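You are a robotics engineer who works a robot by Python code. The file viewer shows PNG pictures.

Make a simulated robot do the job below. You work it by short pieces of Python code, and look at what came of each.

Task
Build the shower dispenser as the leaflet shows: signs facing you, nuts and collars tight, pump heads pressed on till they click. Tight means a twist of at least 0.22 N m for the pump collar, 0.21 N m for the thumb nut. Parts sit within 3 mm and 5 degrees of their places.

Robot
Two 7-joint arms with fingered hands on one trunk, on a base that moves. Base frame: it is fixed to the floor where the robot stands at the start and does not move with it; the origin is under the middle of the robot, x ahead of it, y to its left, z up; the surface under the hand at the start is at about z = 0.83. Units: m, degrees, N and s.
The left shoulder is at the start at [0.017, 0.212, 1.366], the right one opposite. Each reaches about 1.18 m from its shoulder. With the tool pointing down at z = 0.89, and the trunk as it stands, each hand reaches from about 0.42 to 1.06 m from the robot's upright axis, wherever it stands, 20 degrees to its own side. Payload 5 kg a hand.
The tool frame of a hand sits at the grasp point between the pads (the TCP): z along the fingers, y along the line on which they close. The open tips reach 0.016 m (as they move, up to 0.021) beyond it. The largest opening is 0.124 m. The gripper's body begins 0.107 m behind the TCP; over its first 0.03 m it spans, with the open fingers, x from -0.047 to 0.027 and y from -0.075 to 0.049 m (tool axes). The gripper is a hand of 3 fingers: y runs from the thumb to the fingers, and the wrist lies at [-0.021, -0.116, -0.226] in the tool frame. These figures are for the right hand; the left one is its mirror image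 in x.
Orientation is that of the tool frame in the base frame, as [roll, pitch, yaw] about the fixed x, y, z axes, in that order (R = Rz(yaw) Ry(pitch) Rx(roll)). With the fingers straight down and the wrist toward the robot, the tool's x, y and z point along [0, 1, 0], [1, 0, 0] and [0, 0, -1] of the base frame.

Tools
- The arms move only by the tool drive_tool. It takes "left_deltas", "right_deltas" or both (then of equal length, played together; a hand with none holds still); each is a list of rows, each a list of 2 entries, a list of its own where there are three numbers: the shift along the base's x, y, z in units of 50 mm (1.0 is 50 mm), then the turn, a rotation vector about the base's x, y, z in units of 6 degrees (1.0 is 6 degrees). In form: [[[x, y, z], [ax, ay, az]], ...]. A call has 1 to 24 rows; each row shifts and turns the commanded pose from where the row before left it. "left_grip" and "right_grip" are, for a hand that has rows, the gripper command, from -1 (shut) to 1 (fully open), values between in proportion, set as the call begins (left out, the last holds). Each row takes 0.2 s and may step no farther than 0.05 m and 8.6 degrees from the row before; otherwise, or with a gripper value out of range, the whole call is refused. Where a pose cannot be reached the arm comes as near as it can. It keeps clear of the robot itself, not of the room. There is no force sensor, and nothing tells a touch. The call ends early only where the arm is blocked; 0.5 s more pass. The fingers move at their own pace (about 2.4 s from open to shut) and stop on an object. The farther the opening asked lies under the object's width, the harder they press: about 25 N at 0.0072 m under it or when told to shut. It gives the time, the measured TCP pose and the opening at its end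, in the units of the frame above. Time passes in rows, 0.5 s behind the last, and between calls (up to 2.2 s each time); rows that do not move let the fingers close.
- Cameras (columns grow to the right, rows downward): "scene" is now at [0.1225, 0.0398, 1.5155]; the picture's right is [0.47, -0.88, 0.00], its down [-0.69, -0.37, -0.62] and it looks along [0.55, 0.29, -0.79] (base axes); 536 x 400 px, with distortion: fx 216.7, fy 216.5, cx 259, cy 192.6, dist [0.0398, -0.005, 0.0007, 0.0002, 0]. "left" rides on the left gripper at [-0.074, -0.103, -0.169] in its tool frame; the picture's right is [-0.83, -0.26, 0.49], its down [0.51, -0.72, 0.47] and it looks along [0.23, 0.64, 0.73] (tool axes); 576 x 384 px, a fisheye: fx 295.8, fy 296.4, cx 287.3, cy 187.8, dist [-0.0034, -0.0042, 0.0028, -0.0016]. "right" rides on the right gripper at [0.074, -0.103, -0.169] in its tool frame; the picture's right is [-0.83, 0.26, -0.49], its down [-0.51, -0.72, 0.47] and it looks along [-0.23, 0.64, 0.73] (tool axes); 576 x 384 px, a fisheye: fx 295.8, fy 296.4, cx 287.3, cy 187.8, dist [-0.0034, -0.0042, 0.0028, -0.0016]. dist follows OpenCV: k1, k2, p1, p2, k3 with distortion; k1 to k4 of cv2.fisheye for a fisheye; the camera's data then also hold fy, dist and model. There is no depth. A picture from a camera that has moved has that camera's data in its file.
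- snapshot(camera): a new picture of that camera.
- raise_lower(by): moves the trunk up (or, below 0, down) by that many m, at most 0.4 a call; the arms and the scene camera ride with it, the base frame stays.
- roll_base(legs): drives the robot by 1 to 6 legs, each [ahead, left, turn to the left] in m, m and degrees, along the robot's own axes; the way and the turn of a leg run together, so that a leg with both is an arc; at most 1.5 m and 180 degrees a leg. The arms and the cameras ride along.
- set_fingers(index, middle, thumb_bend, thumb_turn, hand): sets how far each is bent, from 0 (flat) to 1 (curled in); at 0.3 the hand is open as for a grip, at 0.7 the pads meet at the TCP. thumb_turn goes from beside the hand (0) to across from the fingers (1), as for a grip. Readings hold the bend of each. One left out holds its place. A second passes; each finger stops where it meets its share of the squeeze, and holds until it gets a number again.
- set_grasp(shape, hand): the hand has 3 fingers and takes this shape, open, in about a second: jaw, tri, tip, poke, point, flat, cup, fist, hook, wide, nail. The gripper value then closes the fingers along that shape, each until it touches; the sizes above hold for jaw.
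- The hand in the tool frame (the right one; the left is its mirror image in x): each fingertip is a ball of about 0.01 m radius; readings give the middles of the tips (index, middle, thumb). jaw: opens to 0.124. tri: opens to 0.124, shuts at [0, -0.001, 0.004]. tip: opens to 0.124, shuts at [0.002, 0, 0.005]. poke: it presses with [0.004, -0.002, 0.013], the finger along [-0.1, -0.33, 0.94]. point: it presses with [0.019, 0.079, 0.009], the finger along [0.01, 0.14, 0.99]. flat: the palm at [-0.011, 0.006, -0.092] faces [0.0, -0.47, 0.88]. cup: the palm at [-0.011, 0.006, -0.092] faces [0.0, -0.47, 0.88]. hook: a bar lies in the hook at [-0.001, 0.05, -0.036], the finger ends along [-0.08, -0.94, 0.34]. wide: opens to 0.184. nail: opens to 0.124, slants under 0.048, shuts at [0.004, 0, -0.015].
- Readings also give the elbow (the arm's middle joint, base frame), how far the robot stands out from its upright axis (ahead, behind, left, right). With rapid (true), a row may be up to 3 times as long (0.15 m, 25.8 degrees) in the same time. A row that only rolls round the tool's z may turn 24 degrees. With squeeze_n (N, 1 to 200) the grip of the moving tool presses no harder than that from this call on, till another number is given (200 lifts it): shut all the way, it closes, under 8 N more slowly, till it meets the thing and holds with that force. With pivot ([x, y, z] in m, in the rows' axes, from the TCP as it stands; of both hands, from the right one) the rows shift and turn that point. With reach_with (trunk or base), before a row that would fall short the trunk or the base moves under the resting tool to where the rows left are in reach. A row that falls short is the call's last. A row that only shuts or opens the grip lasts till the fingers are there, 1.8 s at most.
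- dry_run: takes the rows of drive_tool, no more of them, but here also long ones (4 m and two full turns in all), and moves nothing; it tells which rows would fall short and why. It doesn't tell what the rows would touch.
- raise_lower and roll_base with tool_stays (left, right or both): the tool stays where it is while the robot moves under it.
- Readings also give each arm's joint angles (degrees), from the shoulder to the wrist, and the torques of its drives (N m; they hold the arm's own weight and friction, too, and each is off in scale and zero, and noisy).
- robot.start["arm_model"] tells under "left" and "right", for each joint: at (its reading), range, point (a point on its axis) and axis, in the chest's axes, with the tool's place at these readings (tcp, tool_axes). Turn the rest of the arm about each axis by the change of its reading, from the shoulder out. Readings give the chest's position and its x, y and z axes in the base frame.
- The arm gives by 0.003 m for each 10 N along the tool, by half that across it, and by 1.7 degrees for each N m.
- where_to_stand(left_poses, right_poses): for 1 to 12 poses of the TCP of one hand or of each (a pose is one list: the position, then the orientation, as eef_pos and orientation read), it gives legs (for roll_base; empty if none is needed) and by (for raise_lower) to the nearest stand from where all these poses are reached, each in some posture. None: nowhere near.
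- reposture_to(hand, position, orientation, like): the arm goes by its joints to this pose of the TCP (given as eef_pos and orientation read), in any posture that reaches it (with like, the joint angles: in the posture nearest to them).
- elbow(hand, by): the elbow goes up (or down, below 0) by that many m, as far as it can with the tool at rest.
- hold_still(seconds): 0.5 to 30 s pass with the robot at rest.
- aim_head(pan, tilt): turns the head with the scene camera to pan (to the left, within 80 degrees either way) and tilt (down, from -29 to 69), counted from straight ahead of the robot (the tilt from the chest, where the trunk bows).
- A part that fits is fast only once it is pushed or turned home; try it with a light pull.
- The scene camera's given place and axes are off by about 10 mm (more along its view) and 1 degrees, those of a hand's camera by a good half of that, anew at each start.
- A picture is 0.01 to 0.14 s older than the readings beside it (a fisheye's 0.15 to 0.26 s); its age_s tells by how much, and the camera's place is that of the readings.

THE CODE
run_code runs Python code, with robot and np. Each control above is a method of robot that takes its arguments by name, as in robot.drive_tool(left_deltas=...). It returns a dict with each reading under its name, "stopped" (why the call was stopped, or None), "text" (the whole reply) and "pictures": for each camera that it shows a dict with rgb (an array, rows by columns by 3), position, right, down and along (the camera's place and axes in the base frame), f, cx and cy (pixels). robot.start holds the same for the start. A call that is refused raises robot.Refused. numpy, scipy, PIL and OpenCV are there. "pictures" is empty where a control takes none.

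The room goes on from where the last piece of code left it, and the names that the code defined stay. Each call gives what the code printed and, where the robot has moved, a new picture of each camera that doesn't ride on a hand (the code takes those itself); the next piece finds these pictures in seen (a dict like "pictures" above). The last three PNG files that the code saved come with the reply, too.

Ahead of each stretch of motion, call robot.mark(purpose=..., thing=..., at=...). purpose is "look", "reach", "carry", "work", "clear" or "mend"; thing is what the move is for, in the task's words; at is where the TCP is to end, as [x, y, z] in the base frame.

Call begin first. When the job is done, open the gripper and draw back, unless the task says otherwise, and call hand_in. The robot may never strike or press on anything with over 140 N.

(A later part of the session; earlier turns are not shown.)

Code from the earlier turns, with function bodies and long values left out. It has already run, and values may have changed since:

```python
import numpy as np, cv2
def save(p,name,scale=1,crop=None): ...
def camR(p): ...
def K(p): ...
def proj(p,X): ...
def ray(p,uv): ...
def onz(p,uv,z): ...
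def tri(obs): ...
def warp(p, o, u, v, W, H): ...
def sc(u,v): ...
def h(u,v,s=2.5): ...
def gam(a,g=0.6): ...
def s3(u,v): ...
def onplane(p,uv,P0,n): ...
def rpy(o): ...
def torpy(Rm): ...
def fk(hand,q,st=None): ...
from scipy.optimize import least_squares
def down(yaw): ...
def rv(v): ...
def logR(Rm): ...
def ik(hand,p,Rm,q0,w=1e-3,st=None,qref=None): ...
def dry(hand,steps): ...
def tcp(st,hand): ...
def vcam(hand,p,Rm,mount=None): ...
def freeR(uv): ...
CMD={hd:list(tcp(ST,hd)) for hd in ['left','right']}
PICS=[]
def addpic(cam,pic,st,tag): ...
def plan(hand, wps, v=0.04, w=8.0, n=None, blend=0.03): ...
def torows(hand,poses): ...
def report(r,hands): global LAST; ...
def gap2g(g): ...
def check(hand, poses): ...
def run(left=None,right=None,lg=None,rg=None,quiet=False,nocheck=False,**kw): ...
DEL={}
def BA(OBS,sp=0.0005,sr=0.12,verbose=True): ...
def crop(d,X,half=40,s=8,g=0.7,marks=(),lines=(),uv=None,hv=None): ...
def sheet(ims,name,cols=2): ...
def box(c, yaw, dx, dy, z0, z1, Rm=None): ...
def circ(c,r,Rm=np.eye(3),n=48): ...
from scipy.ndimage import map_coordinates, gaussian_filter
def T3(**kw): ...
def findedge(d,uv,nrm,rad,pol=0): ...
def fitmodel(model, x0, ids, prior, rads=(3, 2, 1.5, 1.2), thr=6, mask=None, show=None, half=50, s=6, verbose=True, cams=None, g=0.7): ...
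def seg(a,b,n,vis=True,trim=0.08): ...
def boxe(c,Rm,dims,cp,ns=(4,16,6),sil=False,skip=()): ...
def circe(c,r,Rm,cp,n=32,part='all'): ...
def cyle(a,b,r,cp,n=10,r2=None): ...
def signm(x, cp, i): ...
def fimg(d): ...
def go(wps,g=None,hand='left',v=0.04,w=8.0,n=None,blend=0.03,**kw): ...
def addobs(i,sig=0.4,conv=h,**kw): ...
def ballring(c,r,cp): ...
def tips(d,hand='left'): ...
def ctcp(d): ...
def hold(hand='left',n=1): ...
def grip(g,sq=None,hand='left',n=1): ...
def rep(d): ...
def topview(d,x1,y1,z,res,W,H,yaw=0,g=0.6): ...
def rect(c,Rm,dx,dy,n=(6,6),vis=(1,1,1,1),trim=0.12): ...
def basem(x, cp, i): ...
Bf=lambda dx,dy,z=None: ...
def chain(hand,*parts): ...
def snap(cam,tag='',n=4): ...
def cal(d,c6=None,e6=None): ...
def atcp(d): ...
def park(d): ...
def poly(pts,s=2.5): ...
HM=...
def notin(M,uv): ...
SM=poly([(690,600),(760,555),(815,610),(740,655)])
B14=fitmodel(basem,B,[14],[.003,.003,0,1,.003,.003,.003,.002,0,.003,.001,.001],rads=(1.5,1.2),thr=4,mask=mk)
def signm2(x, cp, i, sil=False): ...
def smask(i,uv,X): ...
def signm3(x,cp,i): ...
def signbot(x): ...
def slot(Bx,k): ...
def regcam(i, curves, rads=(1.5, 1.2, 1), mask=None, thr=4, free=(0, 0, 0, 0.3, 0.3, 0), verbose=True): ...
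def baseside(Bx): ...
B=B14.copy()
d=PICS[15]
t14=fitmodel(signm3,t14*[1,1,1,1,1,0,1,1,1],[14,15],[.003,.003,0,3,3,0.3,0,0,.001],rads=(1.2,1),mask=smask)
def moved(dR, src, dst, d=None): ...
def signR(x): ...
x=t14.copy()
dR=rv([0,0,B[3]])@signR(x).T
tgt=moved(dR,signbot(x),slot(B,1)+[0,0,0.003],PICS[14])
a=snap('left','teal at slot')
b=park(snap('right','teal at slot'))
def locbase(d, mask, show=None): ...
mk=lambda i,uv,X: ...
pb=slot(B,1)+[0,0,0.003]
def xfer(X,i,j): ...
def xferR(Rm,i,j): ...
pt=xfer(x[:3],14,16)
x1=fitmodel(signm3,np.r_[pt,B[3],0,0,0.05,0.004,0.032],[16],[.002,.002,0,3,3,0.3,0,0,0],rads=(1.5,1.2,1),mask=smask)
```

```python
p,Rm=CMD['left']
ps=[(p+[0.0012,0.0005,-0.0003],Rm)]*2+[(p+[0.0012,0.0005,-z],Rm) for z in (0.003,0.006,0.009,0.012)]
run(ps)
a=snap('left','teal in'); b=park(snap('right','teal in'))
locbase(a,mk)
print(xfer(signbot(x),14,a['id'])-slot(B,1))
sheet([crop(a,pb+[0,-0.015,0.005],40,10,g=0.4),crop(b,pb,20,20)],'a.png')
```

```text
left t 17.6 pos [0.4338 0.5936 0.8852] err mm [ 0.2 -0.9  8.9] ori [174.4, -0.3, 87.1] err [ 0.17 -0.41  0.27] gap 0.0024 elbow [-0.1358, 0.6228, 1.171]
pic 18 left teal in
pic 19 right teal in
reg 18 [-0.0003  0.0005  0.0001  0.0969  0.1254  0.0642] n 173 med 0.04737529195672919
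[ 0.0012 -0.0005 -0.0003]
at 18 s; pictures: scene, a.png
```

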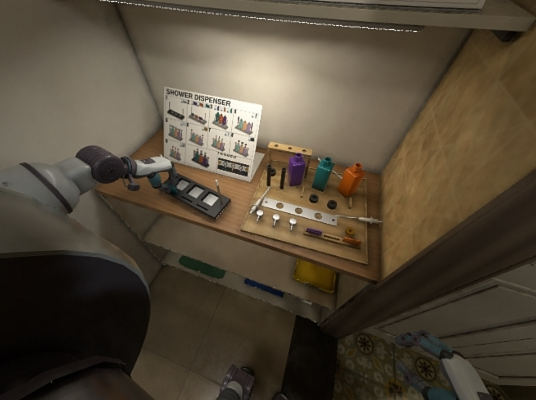

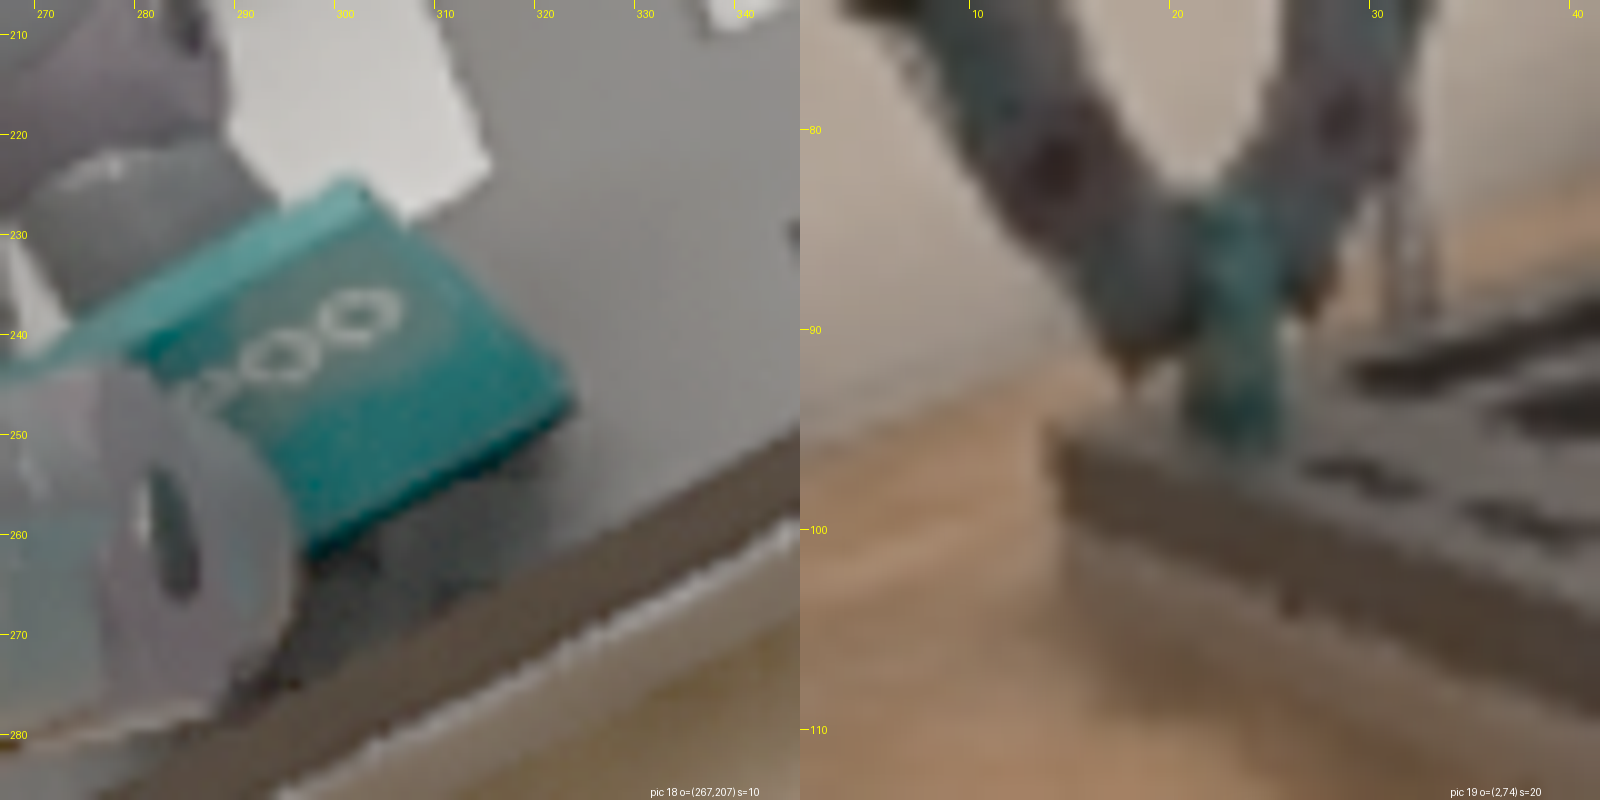

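```python
x1=fitmodel(signm3,np.r_[slot(B,1)+[0.002,0,0.032],B[3],3,0,0.05,0.004,0.032],[18],[.002,.002,0,3,3,0.3,0,0.0005,0],rads=(1.5,1.2,1),mask=smask,show=True,half=30,s=14,g=0.4)
print(signbot(x1)-slot(B,1))
im=crop(a,pb+[0,-0.015,0.005],30,14,g=0.4,lines=[l[0] for l in rect(slot(B,1),rv([0,0,B[3]]),B[11],B[10],trim=0)])
sheet([fitmodel.ims[0],im],'a.png')
# profile across the slot
for i in (14,16,18):
    c=cal(PICS[i]); xs=np.arange(-0.006,0.0061,0.0005); out=[]
    for dx in xs:
        X=np.array([slot(B,1)+rv([0,0,B[3]])@[dx,dy,0] for dy in np.linspace(-0.02,-0.005,12)]); uv=proj(c,X)
        out.append([map_coordinates(PICS[i]['rgb'][...,k].astype(float),[uv[:,1],uv[:,0]],order=1).mean() for k in (0,1)])
    print(i,np.round(out).astype(int).T.tolist())
```

```text
fit [ 0.4322  0.5944  0.8874 -2.7311  1.815  -0.1159  0.05    0.004   0.032 ] 
 sd [0.0002 0.0002 0.     0.9565 0.3706 0.3451 0.     0.0002 0.    ] n [44] med px 0.05
[ 0.001  -0.0003  0.    ]
14 [[25, 25, 26, 27, 27, 24, 18, 11, 5, 3, 3, 3, 4, 3, 2, 2, 5, 12, 19, 25, 26, 25, 24, 23, 23], [24, 24, 25, 26, 26, 23, 17, 10, 5, 3, 2, 3, 3, 3, 3, 4, 9, 18, 28, 36, 41, 42, 41, 41, 41]]
16 [[9, 8, 8, 7, 6, 4, 2, 0, 1, 2, 4, 4, 3, 3, 2, 2, 2, 2, 2, 2, 2, 2, 3, 4, 5], [9, 8, 8, 8, 7, 6, 6, 8, 12, 18, 23, 26, 28, 29, 29, 30, 30, 30, 31, 31, 31, 31, 32, 32, 33]]
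18 [[8, 8, 7, 7, 7, 5, 3, 1, 0, 0, 2, 3, 3, 3, 2, 2, 2, 2, 2, 2, 2, 2, 2, 2, 2], [8, 8, 8, 8, 7, 6, 5, 4, 6, 10, 16, 21, 24, 26, 27, 27, 28, 28, 29, 29, 29, 30, 30, 31, 31]]
at 18 s; pictures: a.png
```

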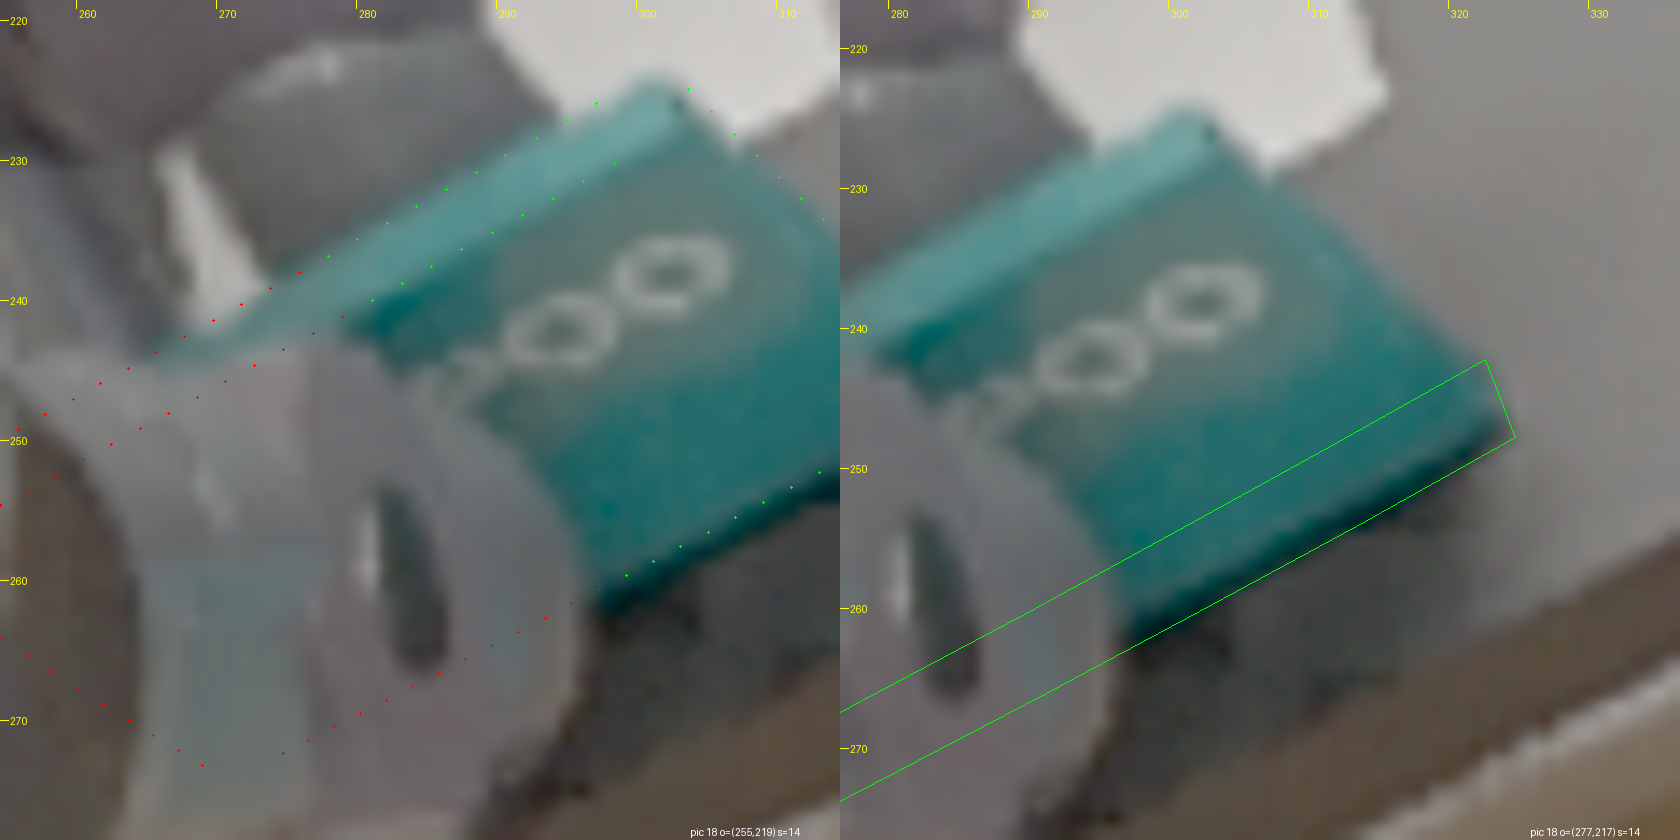

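```python
robot.mark(purpose='mend',thing='teal sign',at=[0.432,0.594,0.876])
p,Rm=CMD['left']; q=p.copy(); q[2]=0.8862
ps=[(q,Rm),(q+[-0.0011,0.0002,0],Rm),(q+[-0.0011,0.0002,0],Rm),(q+[-0.0011,0.0002,-0.002],Rm),(q+[-0.0011,0.0002,-0.004],Rm)]
run(ps)
a=snap('left','teal in 2'); b=park(snap('right','teal in 2'))
locbase(a,mk)
print(xfer(signbot(x),14,a['id'])-slot(B,1))
sheet([crop(a,pb+[0,-0.015,0.005],40,10,g=0.4),crop(b,pb,20,20)],'a.png')
```

```text
left t 19.1 pos [0.4331 0.5949 0.8851] err mm [0.6 0.2 2.9] ori [174.7, -0.2, 87.1] err [ 0.09 -0.11  0.27] gap 0.0009 elbow [-0.1394, 0.623, 1.1722]
pic 20 left teal in 2
pic 21 right teal in 2
reg 20 [-0.0004  0.0004 -0.0001  0.1255  0.1017 -0.0186] n 174 med 0.05029494021487059
[-0.0002  0.0005 -0.0014]
at 19 s; pictures: scene, a.png
```

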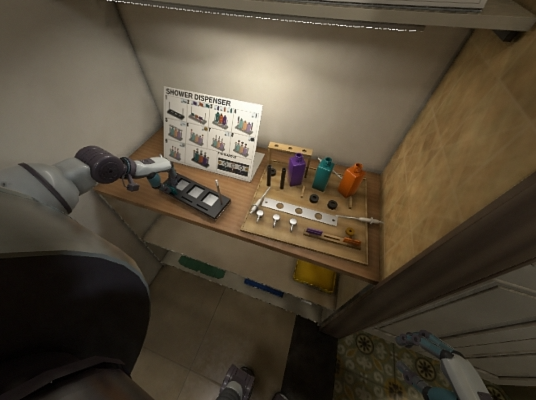

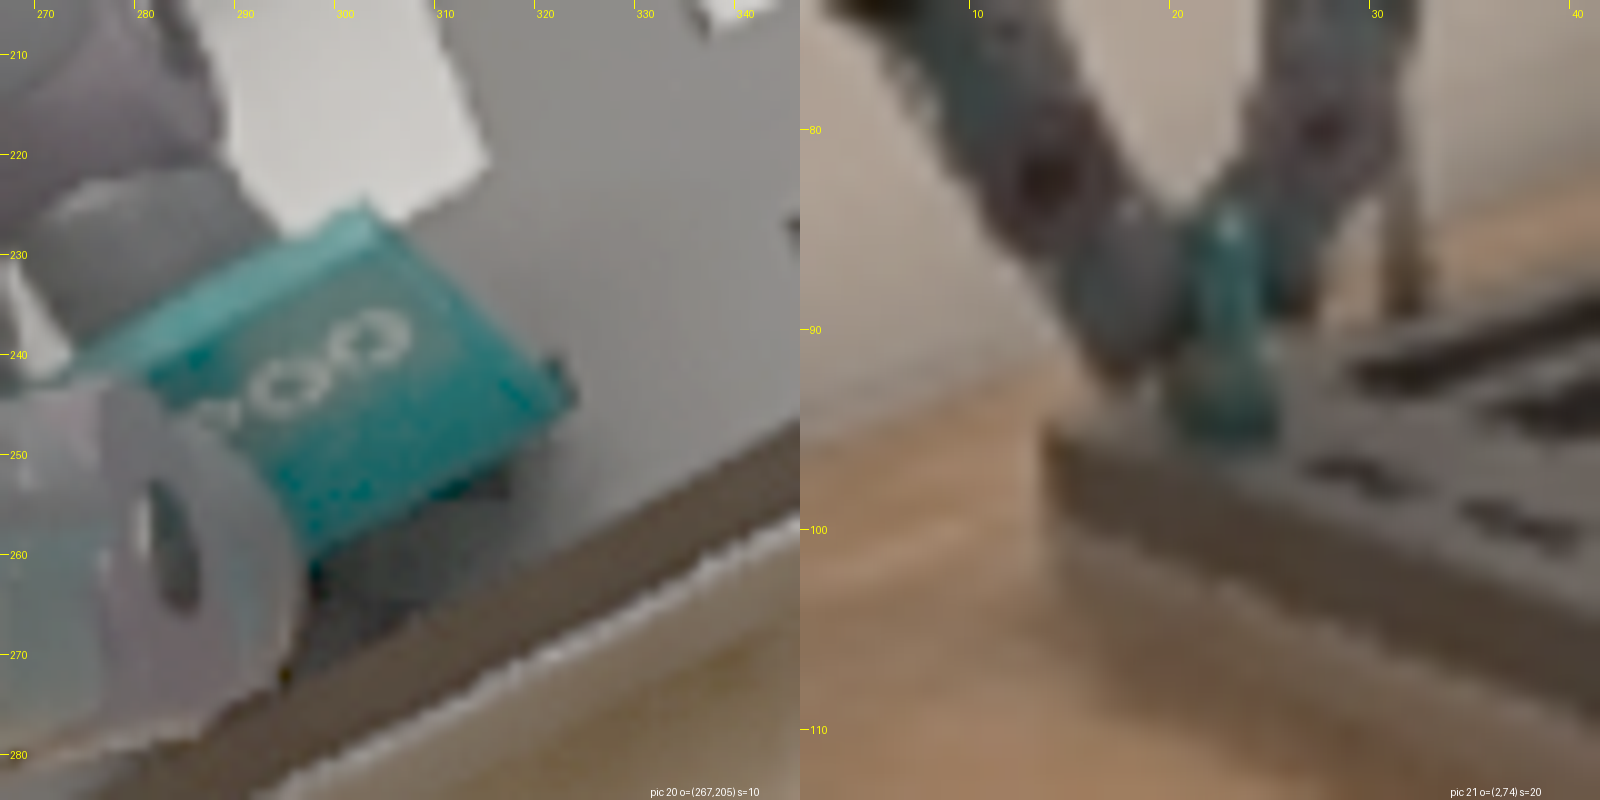

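```python
x1=fitmodel(signm3,np.r_[slot(B,1)+[0.002,0.001,0.031],B[3],5,0,0.05,0.004,0.032],[20],[.002,.002,0.001,3,3,3,0,0.0005,0],rads=(2,1.5,1.2,1),mask=smask,show=True,half=40,s=10,g=0.4)
print(signbot(x1)-slot(B,1))
ims=[crop(PICS[i],pb+[0,-0.012,0.005],30,13,g=0.4,lines=[l[0] for l in rect(slot(B,1),rv([0,0,B[3]]),B[11],B[10],trim=0)]) for i in (18,20)]
sheet([fitmodel.ims[0]]+ims+[crop(PICS[16],pb+[0,-0.012,0.005],30,13,g=0.4)],'a.png')
print(PICS[18]['st']['left_fingertips'],PICS[20]['st']['left_fingertips'])
```

```text
fit [ 0.4332  0.5959  0.8866 -3.3695  6.3297 -1.1198  0.05    0.0039  0.032 ] 
 sd [0.0009 0.0004 0.001  1.468  0.5446 0.9144 0.     0.0004 0.    ] n [35] med px 0.06
[-0.0005  0.0008 -0.0006]
[[-0.0084, 0.0072, 0.0039], [0.0159, 0.0073, 0.0051], [0.0016, -0.0118, 0.0027]] [[-0.0088, 0.0081, 0.0039], [0.0159, 0.0082, 0.0045], [0.0016, -0.0118, 0.0027]]
at 19 s; pictures: a.png
```

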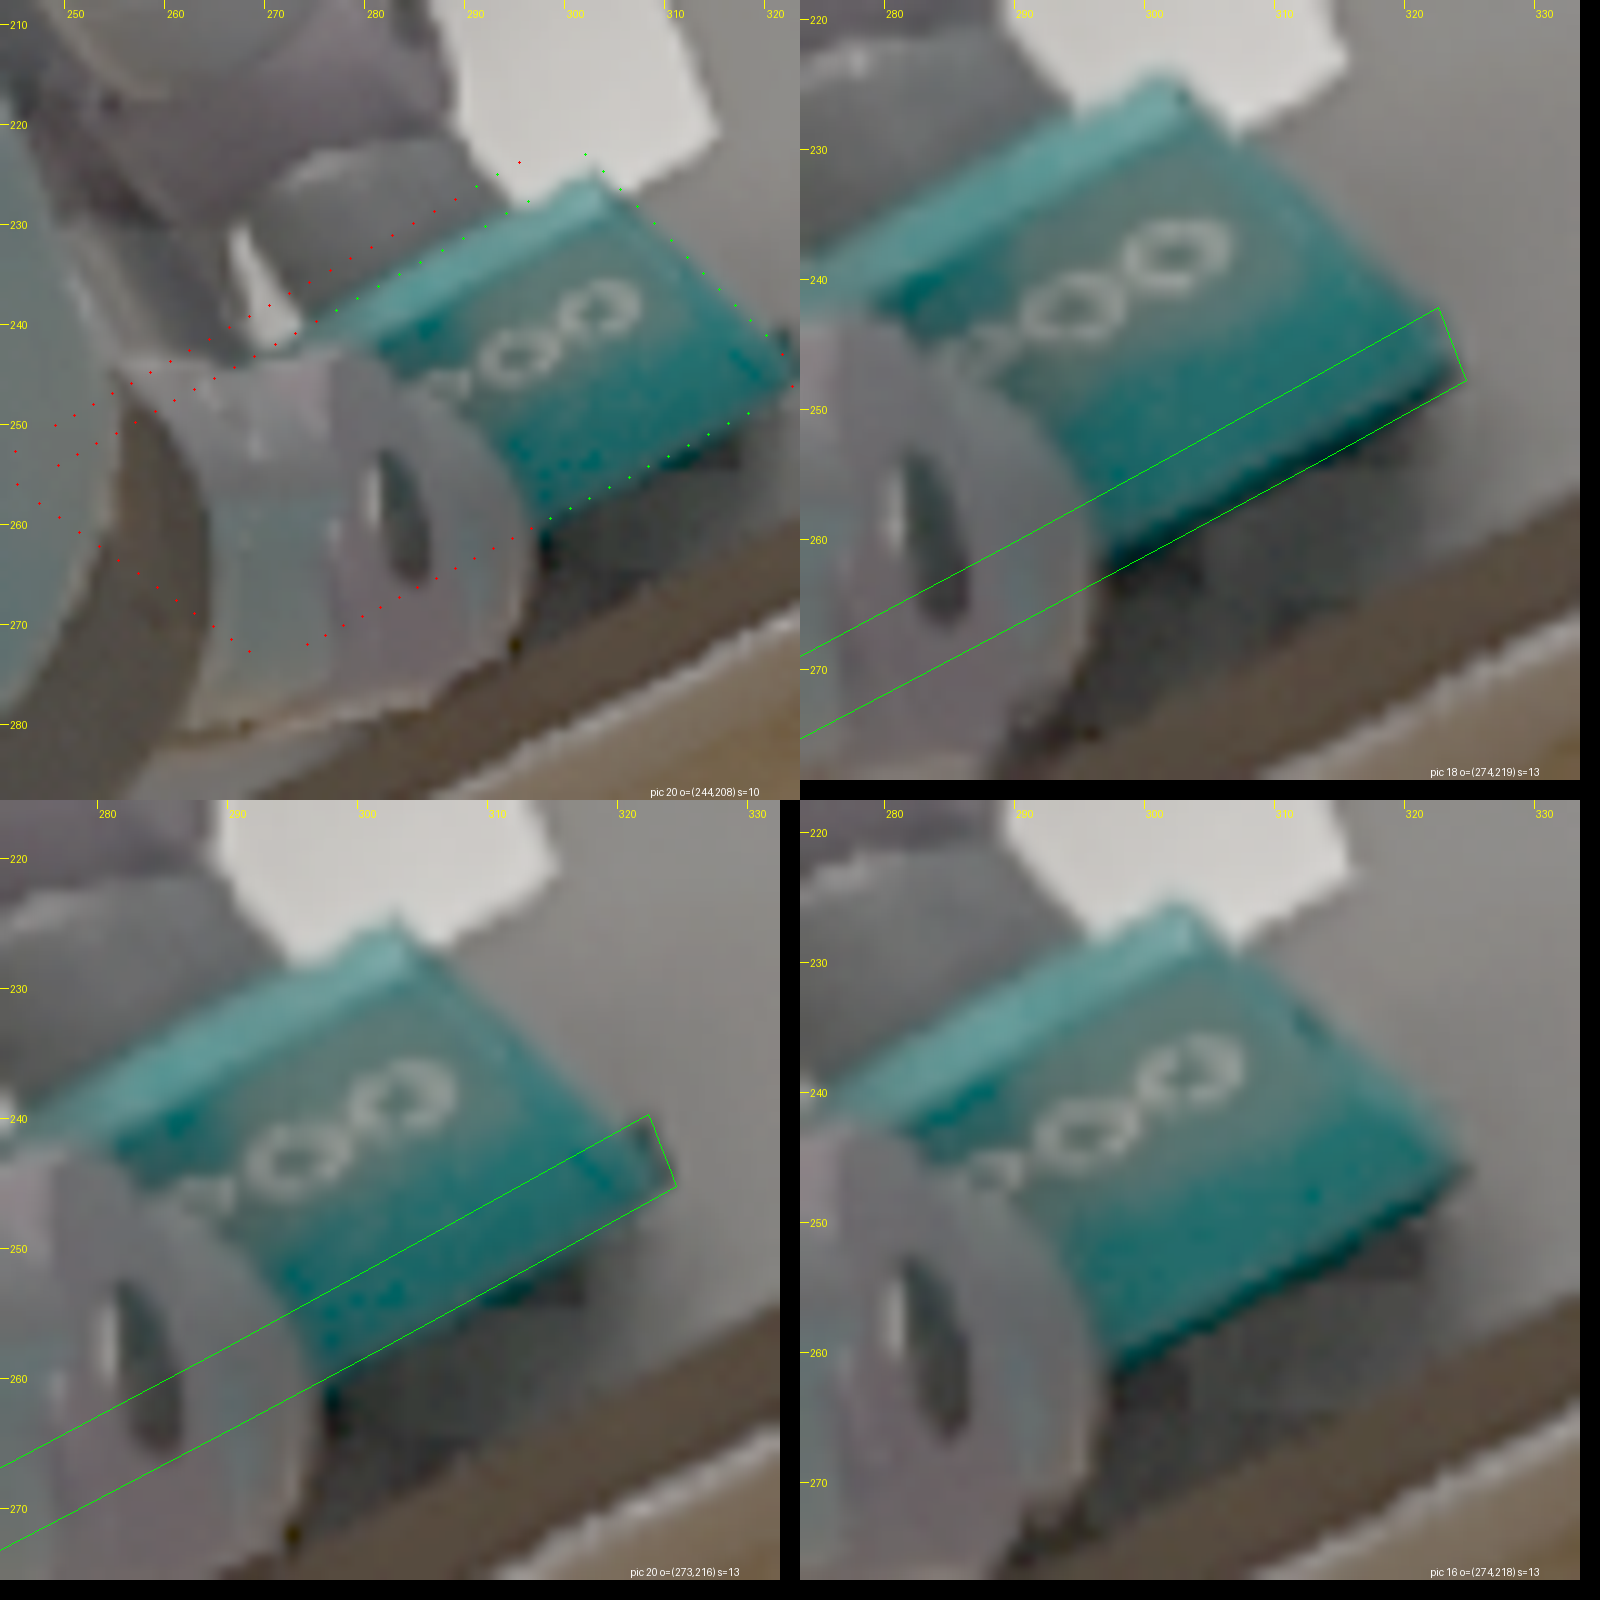

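```python
p,Rm=CMD['left']; q=p+[0.0006,-0.0005,0]; q[2]=0.8845
R2=rv([0,0,0.5])@Rm
ps=[(q+[0,0,0.001],R2),(q,R2)]+[(q+[0.0006*np.cos(t),0.0006*np.sin(t),-0.0005],R2) for t in np.radians([0,-90,-180,-270])]+[(q+[0,0,-0.001],R2),(q+[0,0,-0.003],R2)]
run(ps)
a=snap('left','teal in 3'); b=park(snap('right','teal in 3'))
locbase(a,mk)
print(xfer(signbot(x),14,a['id'])-slot(B,1))
sheet([crop(a,pb+[0,-0.015,0.005],40,10,g=0.4),crop(b,pb,20,20)],'a.png')
```

```text
left t 21.0 pos [0.4329 0.5934 0.8814] err mm [-0.2 -0.8 -0.1] ori [174.7, -0.2, 87.1] err [ 0.09 -0.11 -0.23] gap 0.0008 elbow [-0.1385, 0.6221, 1.1712]
pic 22 left teal in 3
pic 23 right teal in 3
reg 22 [-0.001   0.0006  0.001   0.1558  0.1349 -0.0241] n 173 med 0.054387018540619475
[-0.0007 -0.     -0.0028]
at 21 s; pictures: scene, a.png
```

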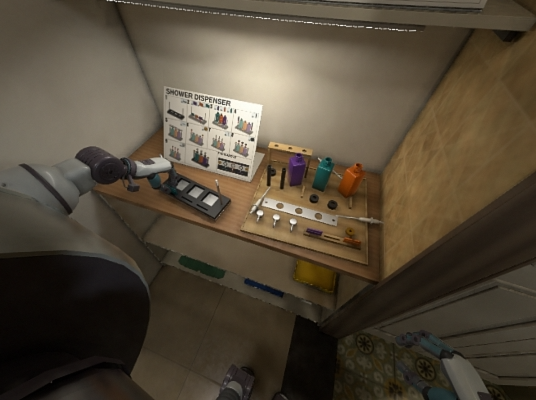

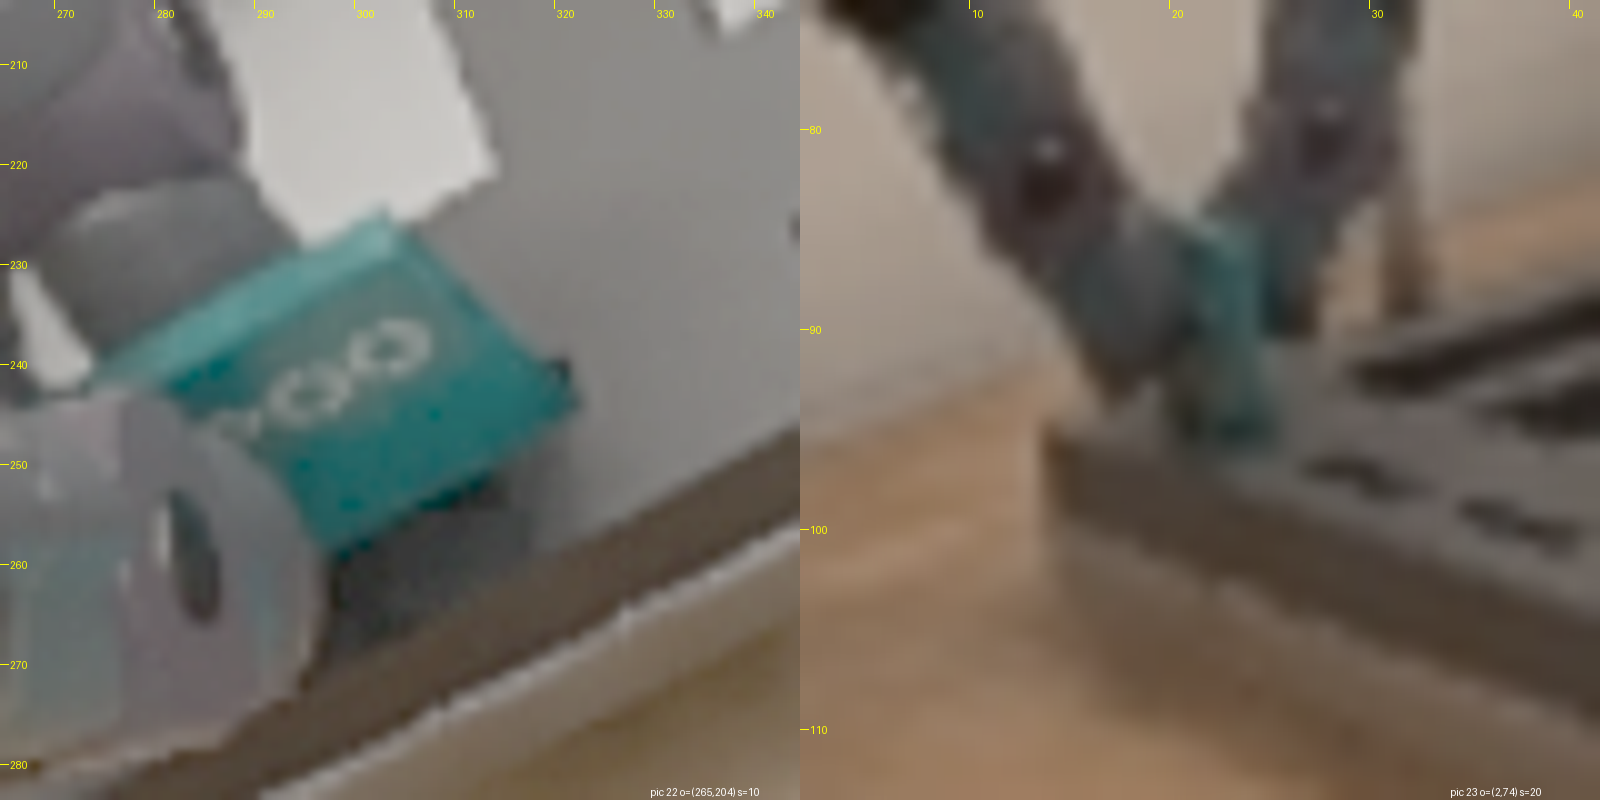

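```python
robot.mark(purpose='carry',thing='teal sign',at=[0.433,0.594,0.874])
p,Rm=CMD['left']; q=p+[0.0003,0,0]
run([(q+[0,0,-z],Rm) for z in (0.003,0.006,0.008)])
a=snap('left','teal in 4'); b=park(snap('right','teal in 4'))
locbase(a,mk)
print(xfer(signbot(x),14,a['id'])-slot(B,1))
sheet([crop(a,pb+[0,-0.015,0.005],40,10,g=0.4),crop(b,pb,20,20)],'a.png')
```

```text
left t 21.9 pos [0.4336 0.5932 0.8739] err mm [ 0.2 -1.   0.4] ori [174.7, -0.2, 87.1] err [ 0.09 -0.11 -0.23] gap 0.0008 elbow [-0.1393, 0.6201, 1.1689]
pic 24 left teal in 4
pic 25 right teal in 4
reg 24 [-0.0006  0.0008  0.0007  0.1786  0.1537  0.0061] n 177 med 0.05173592530694692
[-0.0001 -0.0003 -0.0105]
at 22 s; pictures: scene, a.png
```

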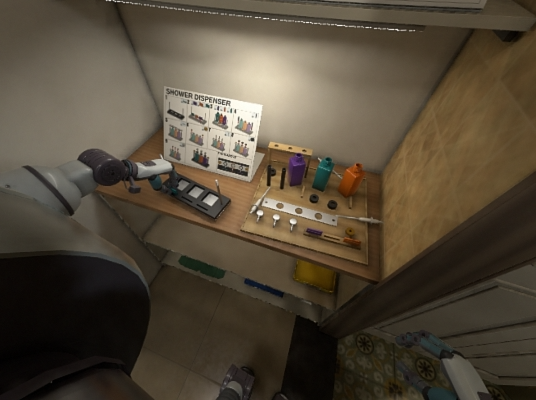

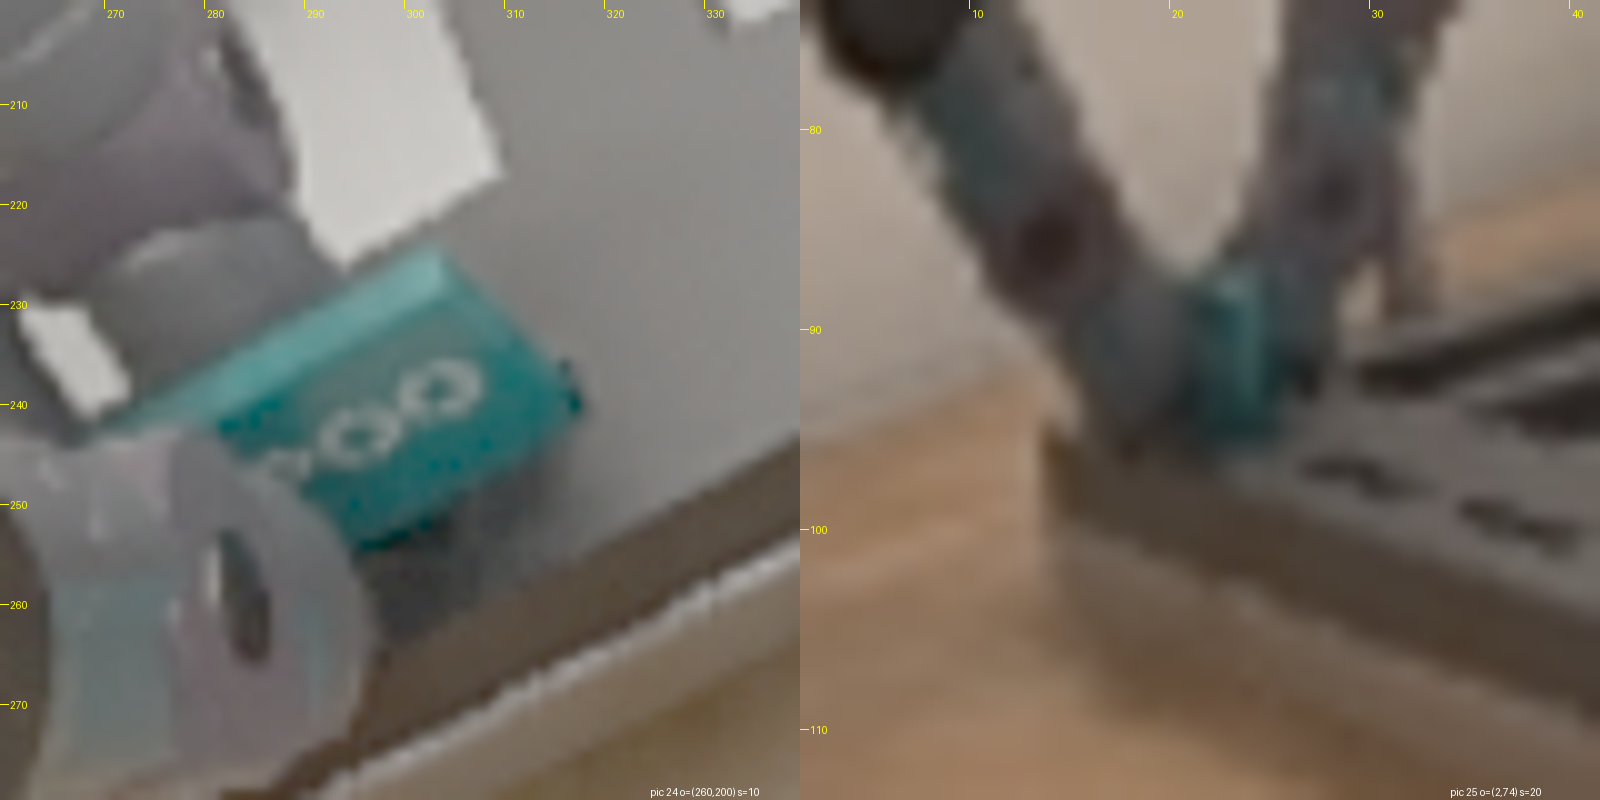

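```python
c9=cal(PICS[9]); c6=cal(PICS[6])
W=[onz(c9,h(*uv),0.829) for uv in [(825,78),(1020,250),(1130,400),(1240,590),(1290,680)]]; print(np.array(W))
print([onz(c6,h(*uv),0.829) for uv in [(1030,48),(1270,185),(1400,310)]])
d=PICS[13]; pc=cal(PICS[11])['position']; print(pc)
Rm=CMD['left'][1]; pt,Rt=atcp(PICS[11])
sheet([crop(d,pc,30,12,g=0.5,marks=[pc]+[pt+Rt@np.array([-0.10,-0.115,-0.18])]),crop(PICS[8],cal(PICS[6])['position'],30,12,g=0.5,marks=[cal(PICS[6])['position'],atcp(PICS[6])[0]+atcp(PICS[6])[1]@np.array([-0.10,-0.115,-0.18])])],'a.png')
```

```text
[[ 0.9236 -0.095   0.829 ]
 [ 0.6885 -0.142   0.829 ]
 [ 0.5926 -0.1518  0.829 ]
 [ 0.5083 -0.1591  0.829 ]
 [ 0.4736 -0.1643  0.829 ]]
[array([ 0.9373, -0.0866,  0.829 ]), array([ 0.6887, -0.1416,  0.829 ]), array([ 0.5704, -0.1521,  0.829 ])]
[ 0.4431 -0.0966  1.0364]
at 22 s; pictures: a.png
```

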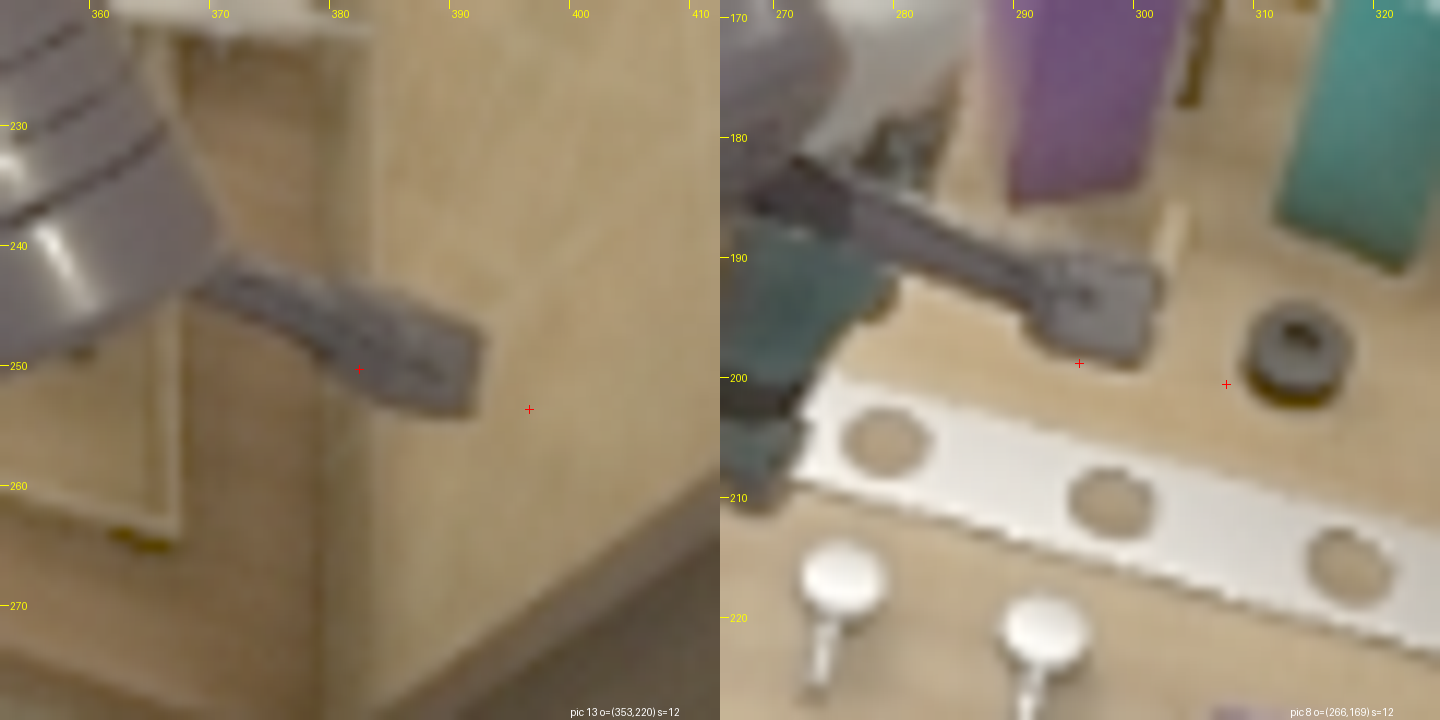

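```python
sil=lambda x,cp,i:signm2(x,cp,i,True)
orange=fitmodel(sil,[0.5475,-0.060,0.8693,11.3,3,0,0.05,0.004,0.0205],[6,4,2,7,9,11],[.003,.003,.002,3,2,0,.002,.0003,.002],rads=(1.5,1.2,1,1))
purple=fitmodel(sil,[0.5238,0.0576,0.8693,11.3,3,0,0.05,0.004,0.0205],[6,4,2,7],[.003,.003,.002,3,2,0,.002,.0003,.002],rads=(1.5,1.2,1,1))
robot.mark(purpose='clear',thing='teal sign',at=[0.425,0.585,0.915])
grip(0.022)
p,Rm=CMD['left']
Gs=lambda yaw,roll:rv([0,0,yaw])@rv([roll,0,0])@rv([0,-5,0])@down(90)
po=np.array(orange[:3])+rv([0,0,11.3])@[0.0025,0.0,-0.001]
robot.mark(purpose='reach',thing='orange sign',at=po.tolist())
go([(p+[0,0,0.035],None),([0.405,0.50,0.92],None),([0.41,0.36,0.92],None),([0.465,0.22,0.92],Gs(5,-4)),([0.54,-0.02,0.925],Gs(11.3,-12)),(po+[0,0,0.035],None)],v=0.045,g=0.03,blend=0.02)
a=snap('left','over orange'); b=park(snap('right','over orange')); c=snap('scene')
sheet([crop(a,po,55,7,g=0.55),crop(b,po,32,12,g=0.55),crop(b,slot(B,1),32,12,g=0.55),crop(c,slot(B,1),32,12,g=0.55)],'a.png')
```

```text
fit [ 0.5484 -0.0598  0.8689 11.9495 11.5568  0.      0.0497  0.0022  0.0205] 
 sd [0.0002 0.0001 0.0002 0.2395 1.3545 0.     0.0002 0.0004 0.0003] n [68, 65, 60, 76, 56, 63] med px 0.18
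fit [ 0.524   0.0574  0.8695 11.7248  8.8462  0.      0.0501  0.0023  0.0211] 
 sd [0.0003 0.0001 0.0002 0.2697 1.8811 0.     0.0002 0.0007 0.0002] n [69, 76, 76, 76] med px 0.12
left t 23.3 pos [0.4333 0.5947 0.8732] err mm [-0.1  0.5 -0.3] ori [174.7, -0.2, 87.1] err [ 0.09 -0.11 -0.23] gap 0.0225 elbow [-0.1393, 0.6183, 1.1681]
tips [[-0.008, 0.02, 0.0053], [0.0161, 0.0198, 0.0056], [0.0002, -0.0216, 0.0034]] bend [0.63, 0.63, 0.62, 1.0]
left t 27.5 pos [ 0.5515 -0.0595  0.9045] err mm [ 0.6 -0.2  1.6] ori [174.8, 12.0, 101.2] err [ 0.04 -0.19 -0.06] gap 0.0317 elbow [0.1544, 0.2858, 0.9155]
pic 26 left over orange
pic 27 right over orange
pic 28 scene
at 28 s; pictures: scene, a.png
```

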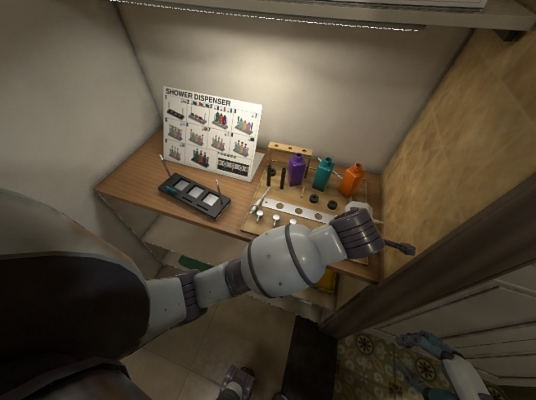

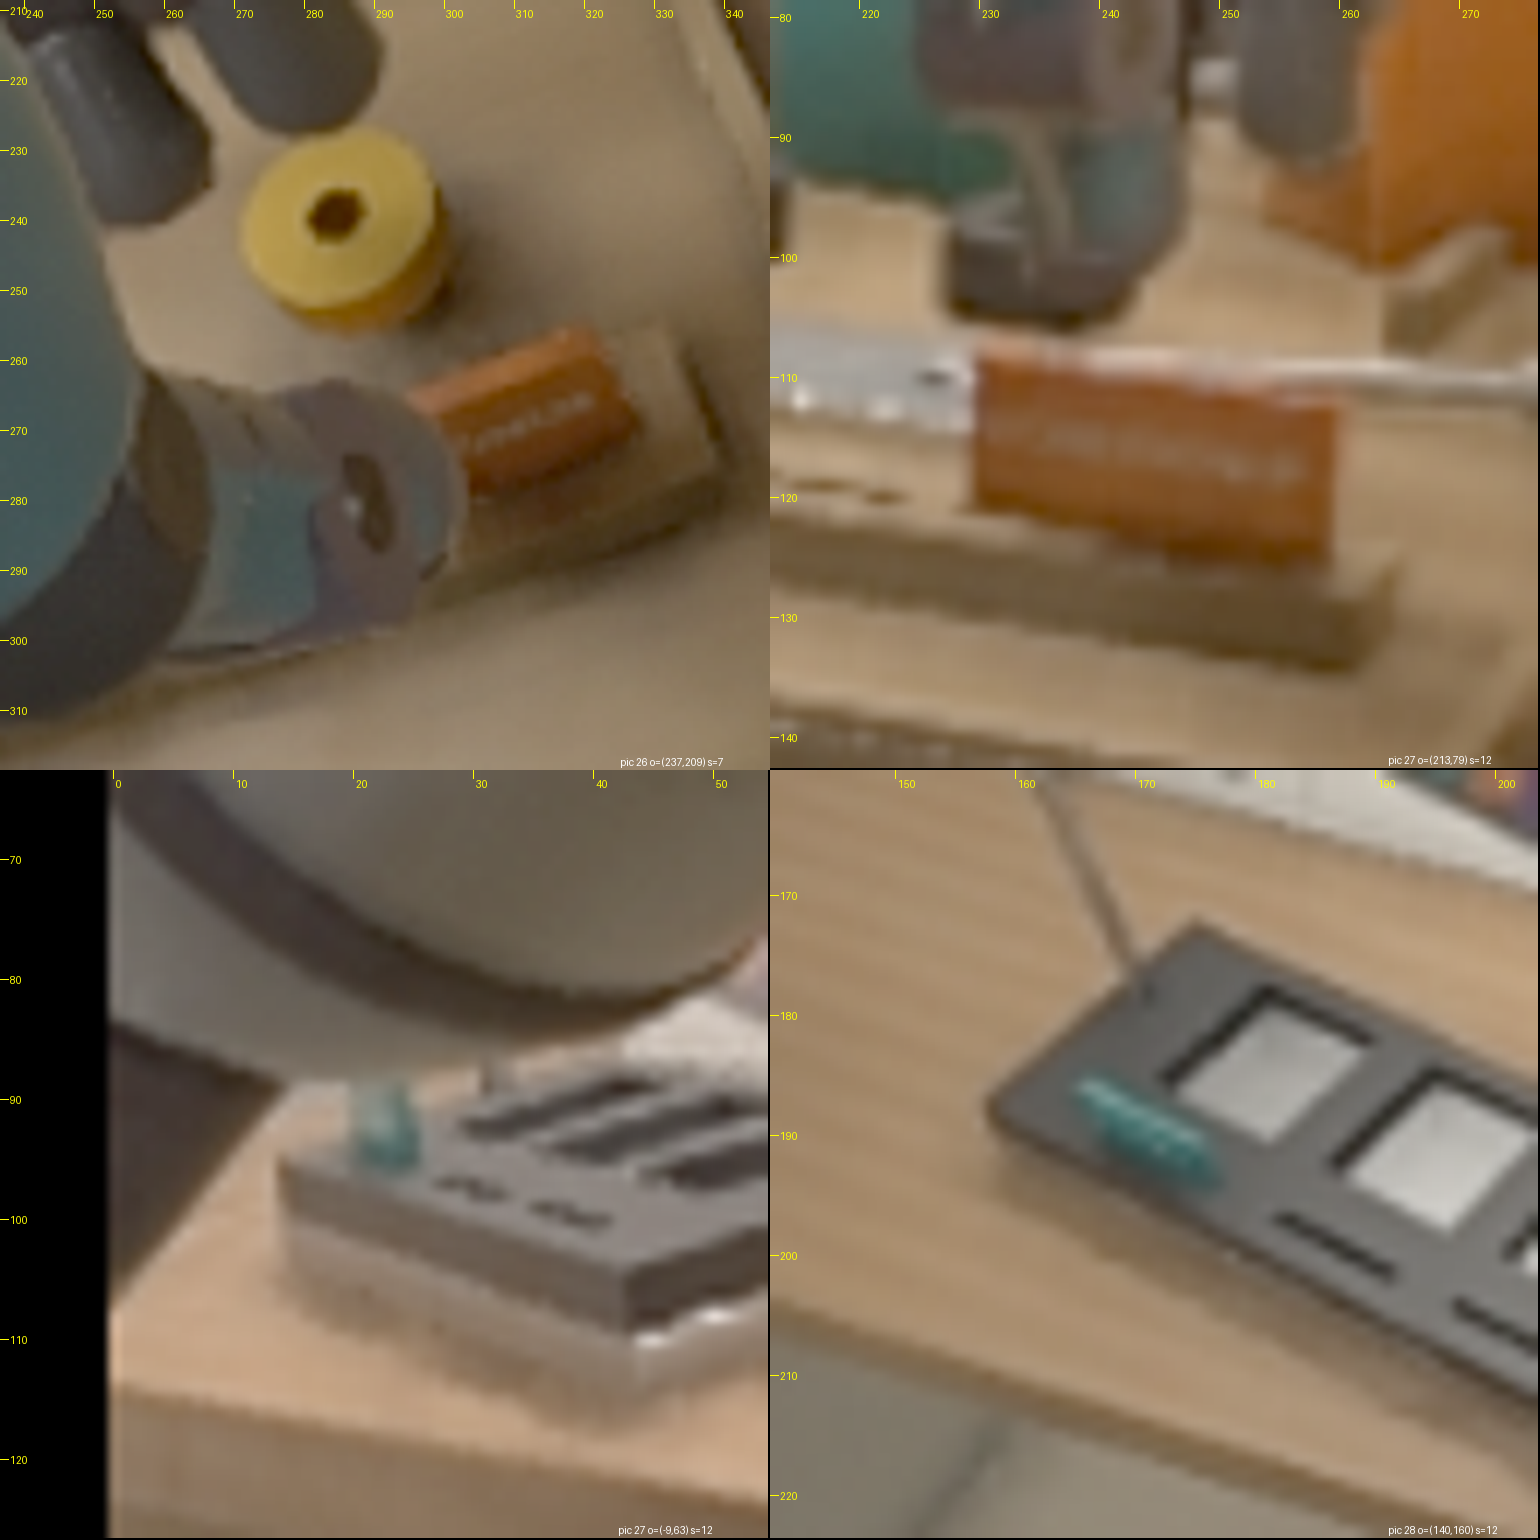

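```python
print(cal(a)['position'])
save(a,'l.png',2.5)
o2=fitmodel(sil,np.r_[orange[:4],3,0,0.05,0.004,0.0205],[26,27],[.003,.003,0,2,2,0,0,0,0],rads=(2,1.5,1.2,1),mask=lambda i,uv,X:(uv[:,0]>305)|(i!=26),show='a.png',half=35,s=10)
```

```text
[ 0.4371 -0.1238  1.0759]
fit [ 0.5478 -0.0601  0.8689  6.842   3.4315  0.      0.05    0.004   0.0205] 
 sd [0.0003 0.0002 0.     0.8634 1.2945 0.     0.     0.     0.    ] n [24, 74] med px 0.26
at 28 s; pictures: l.png, a.png
```

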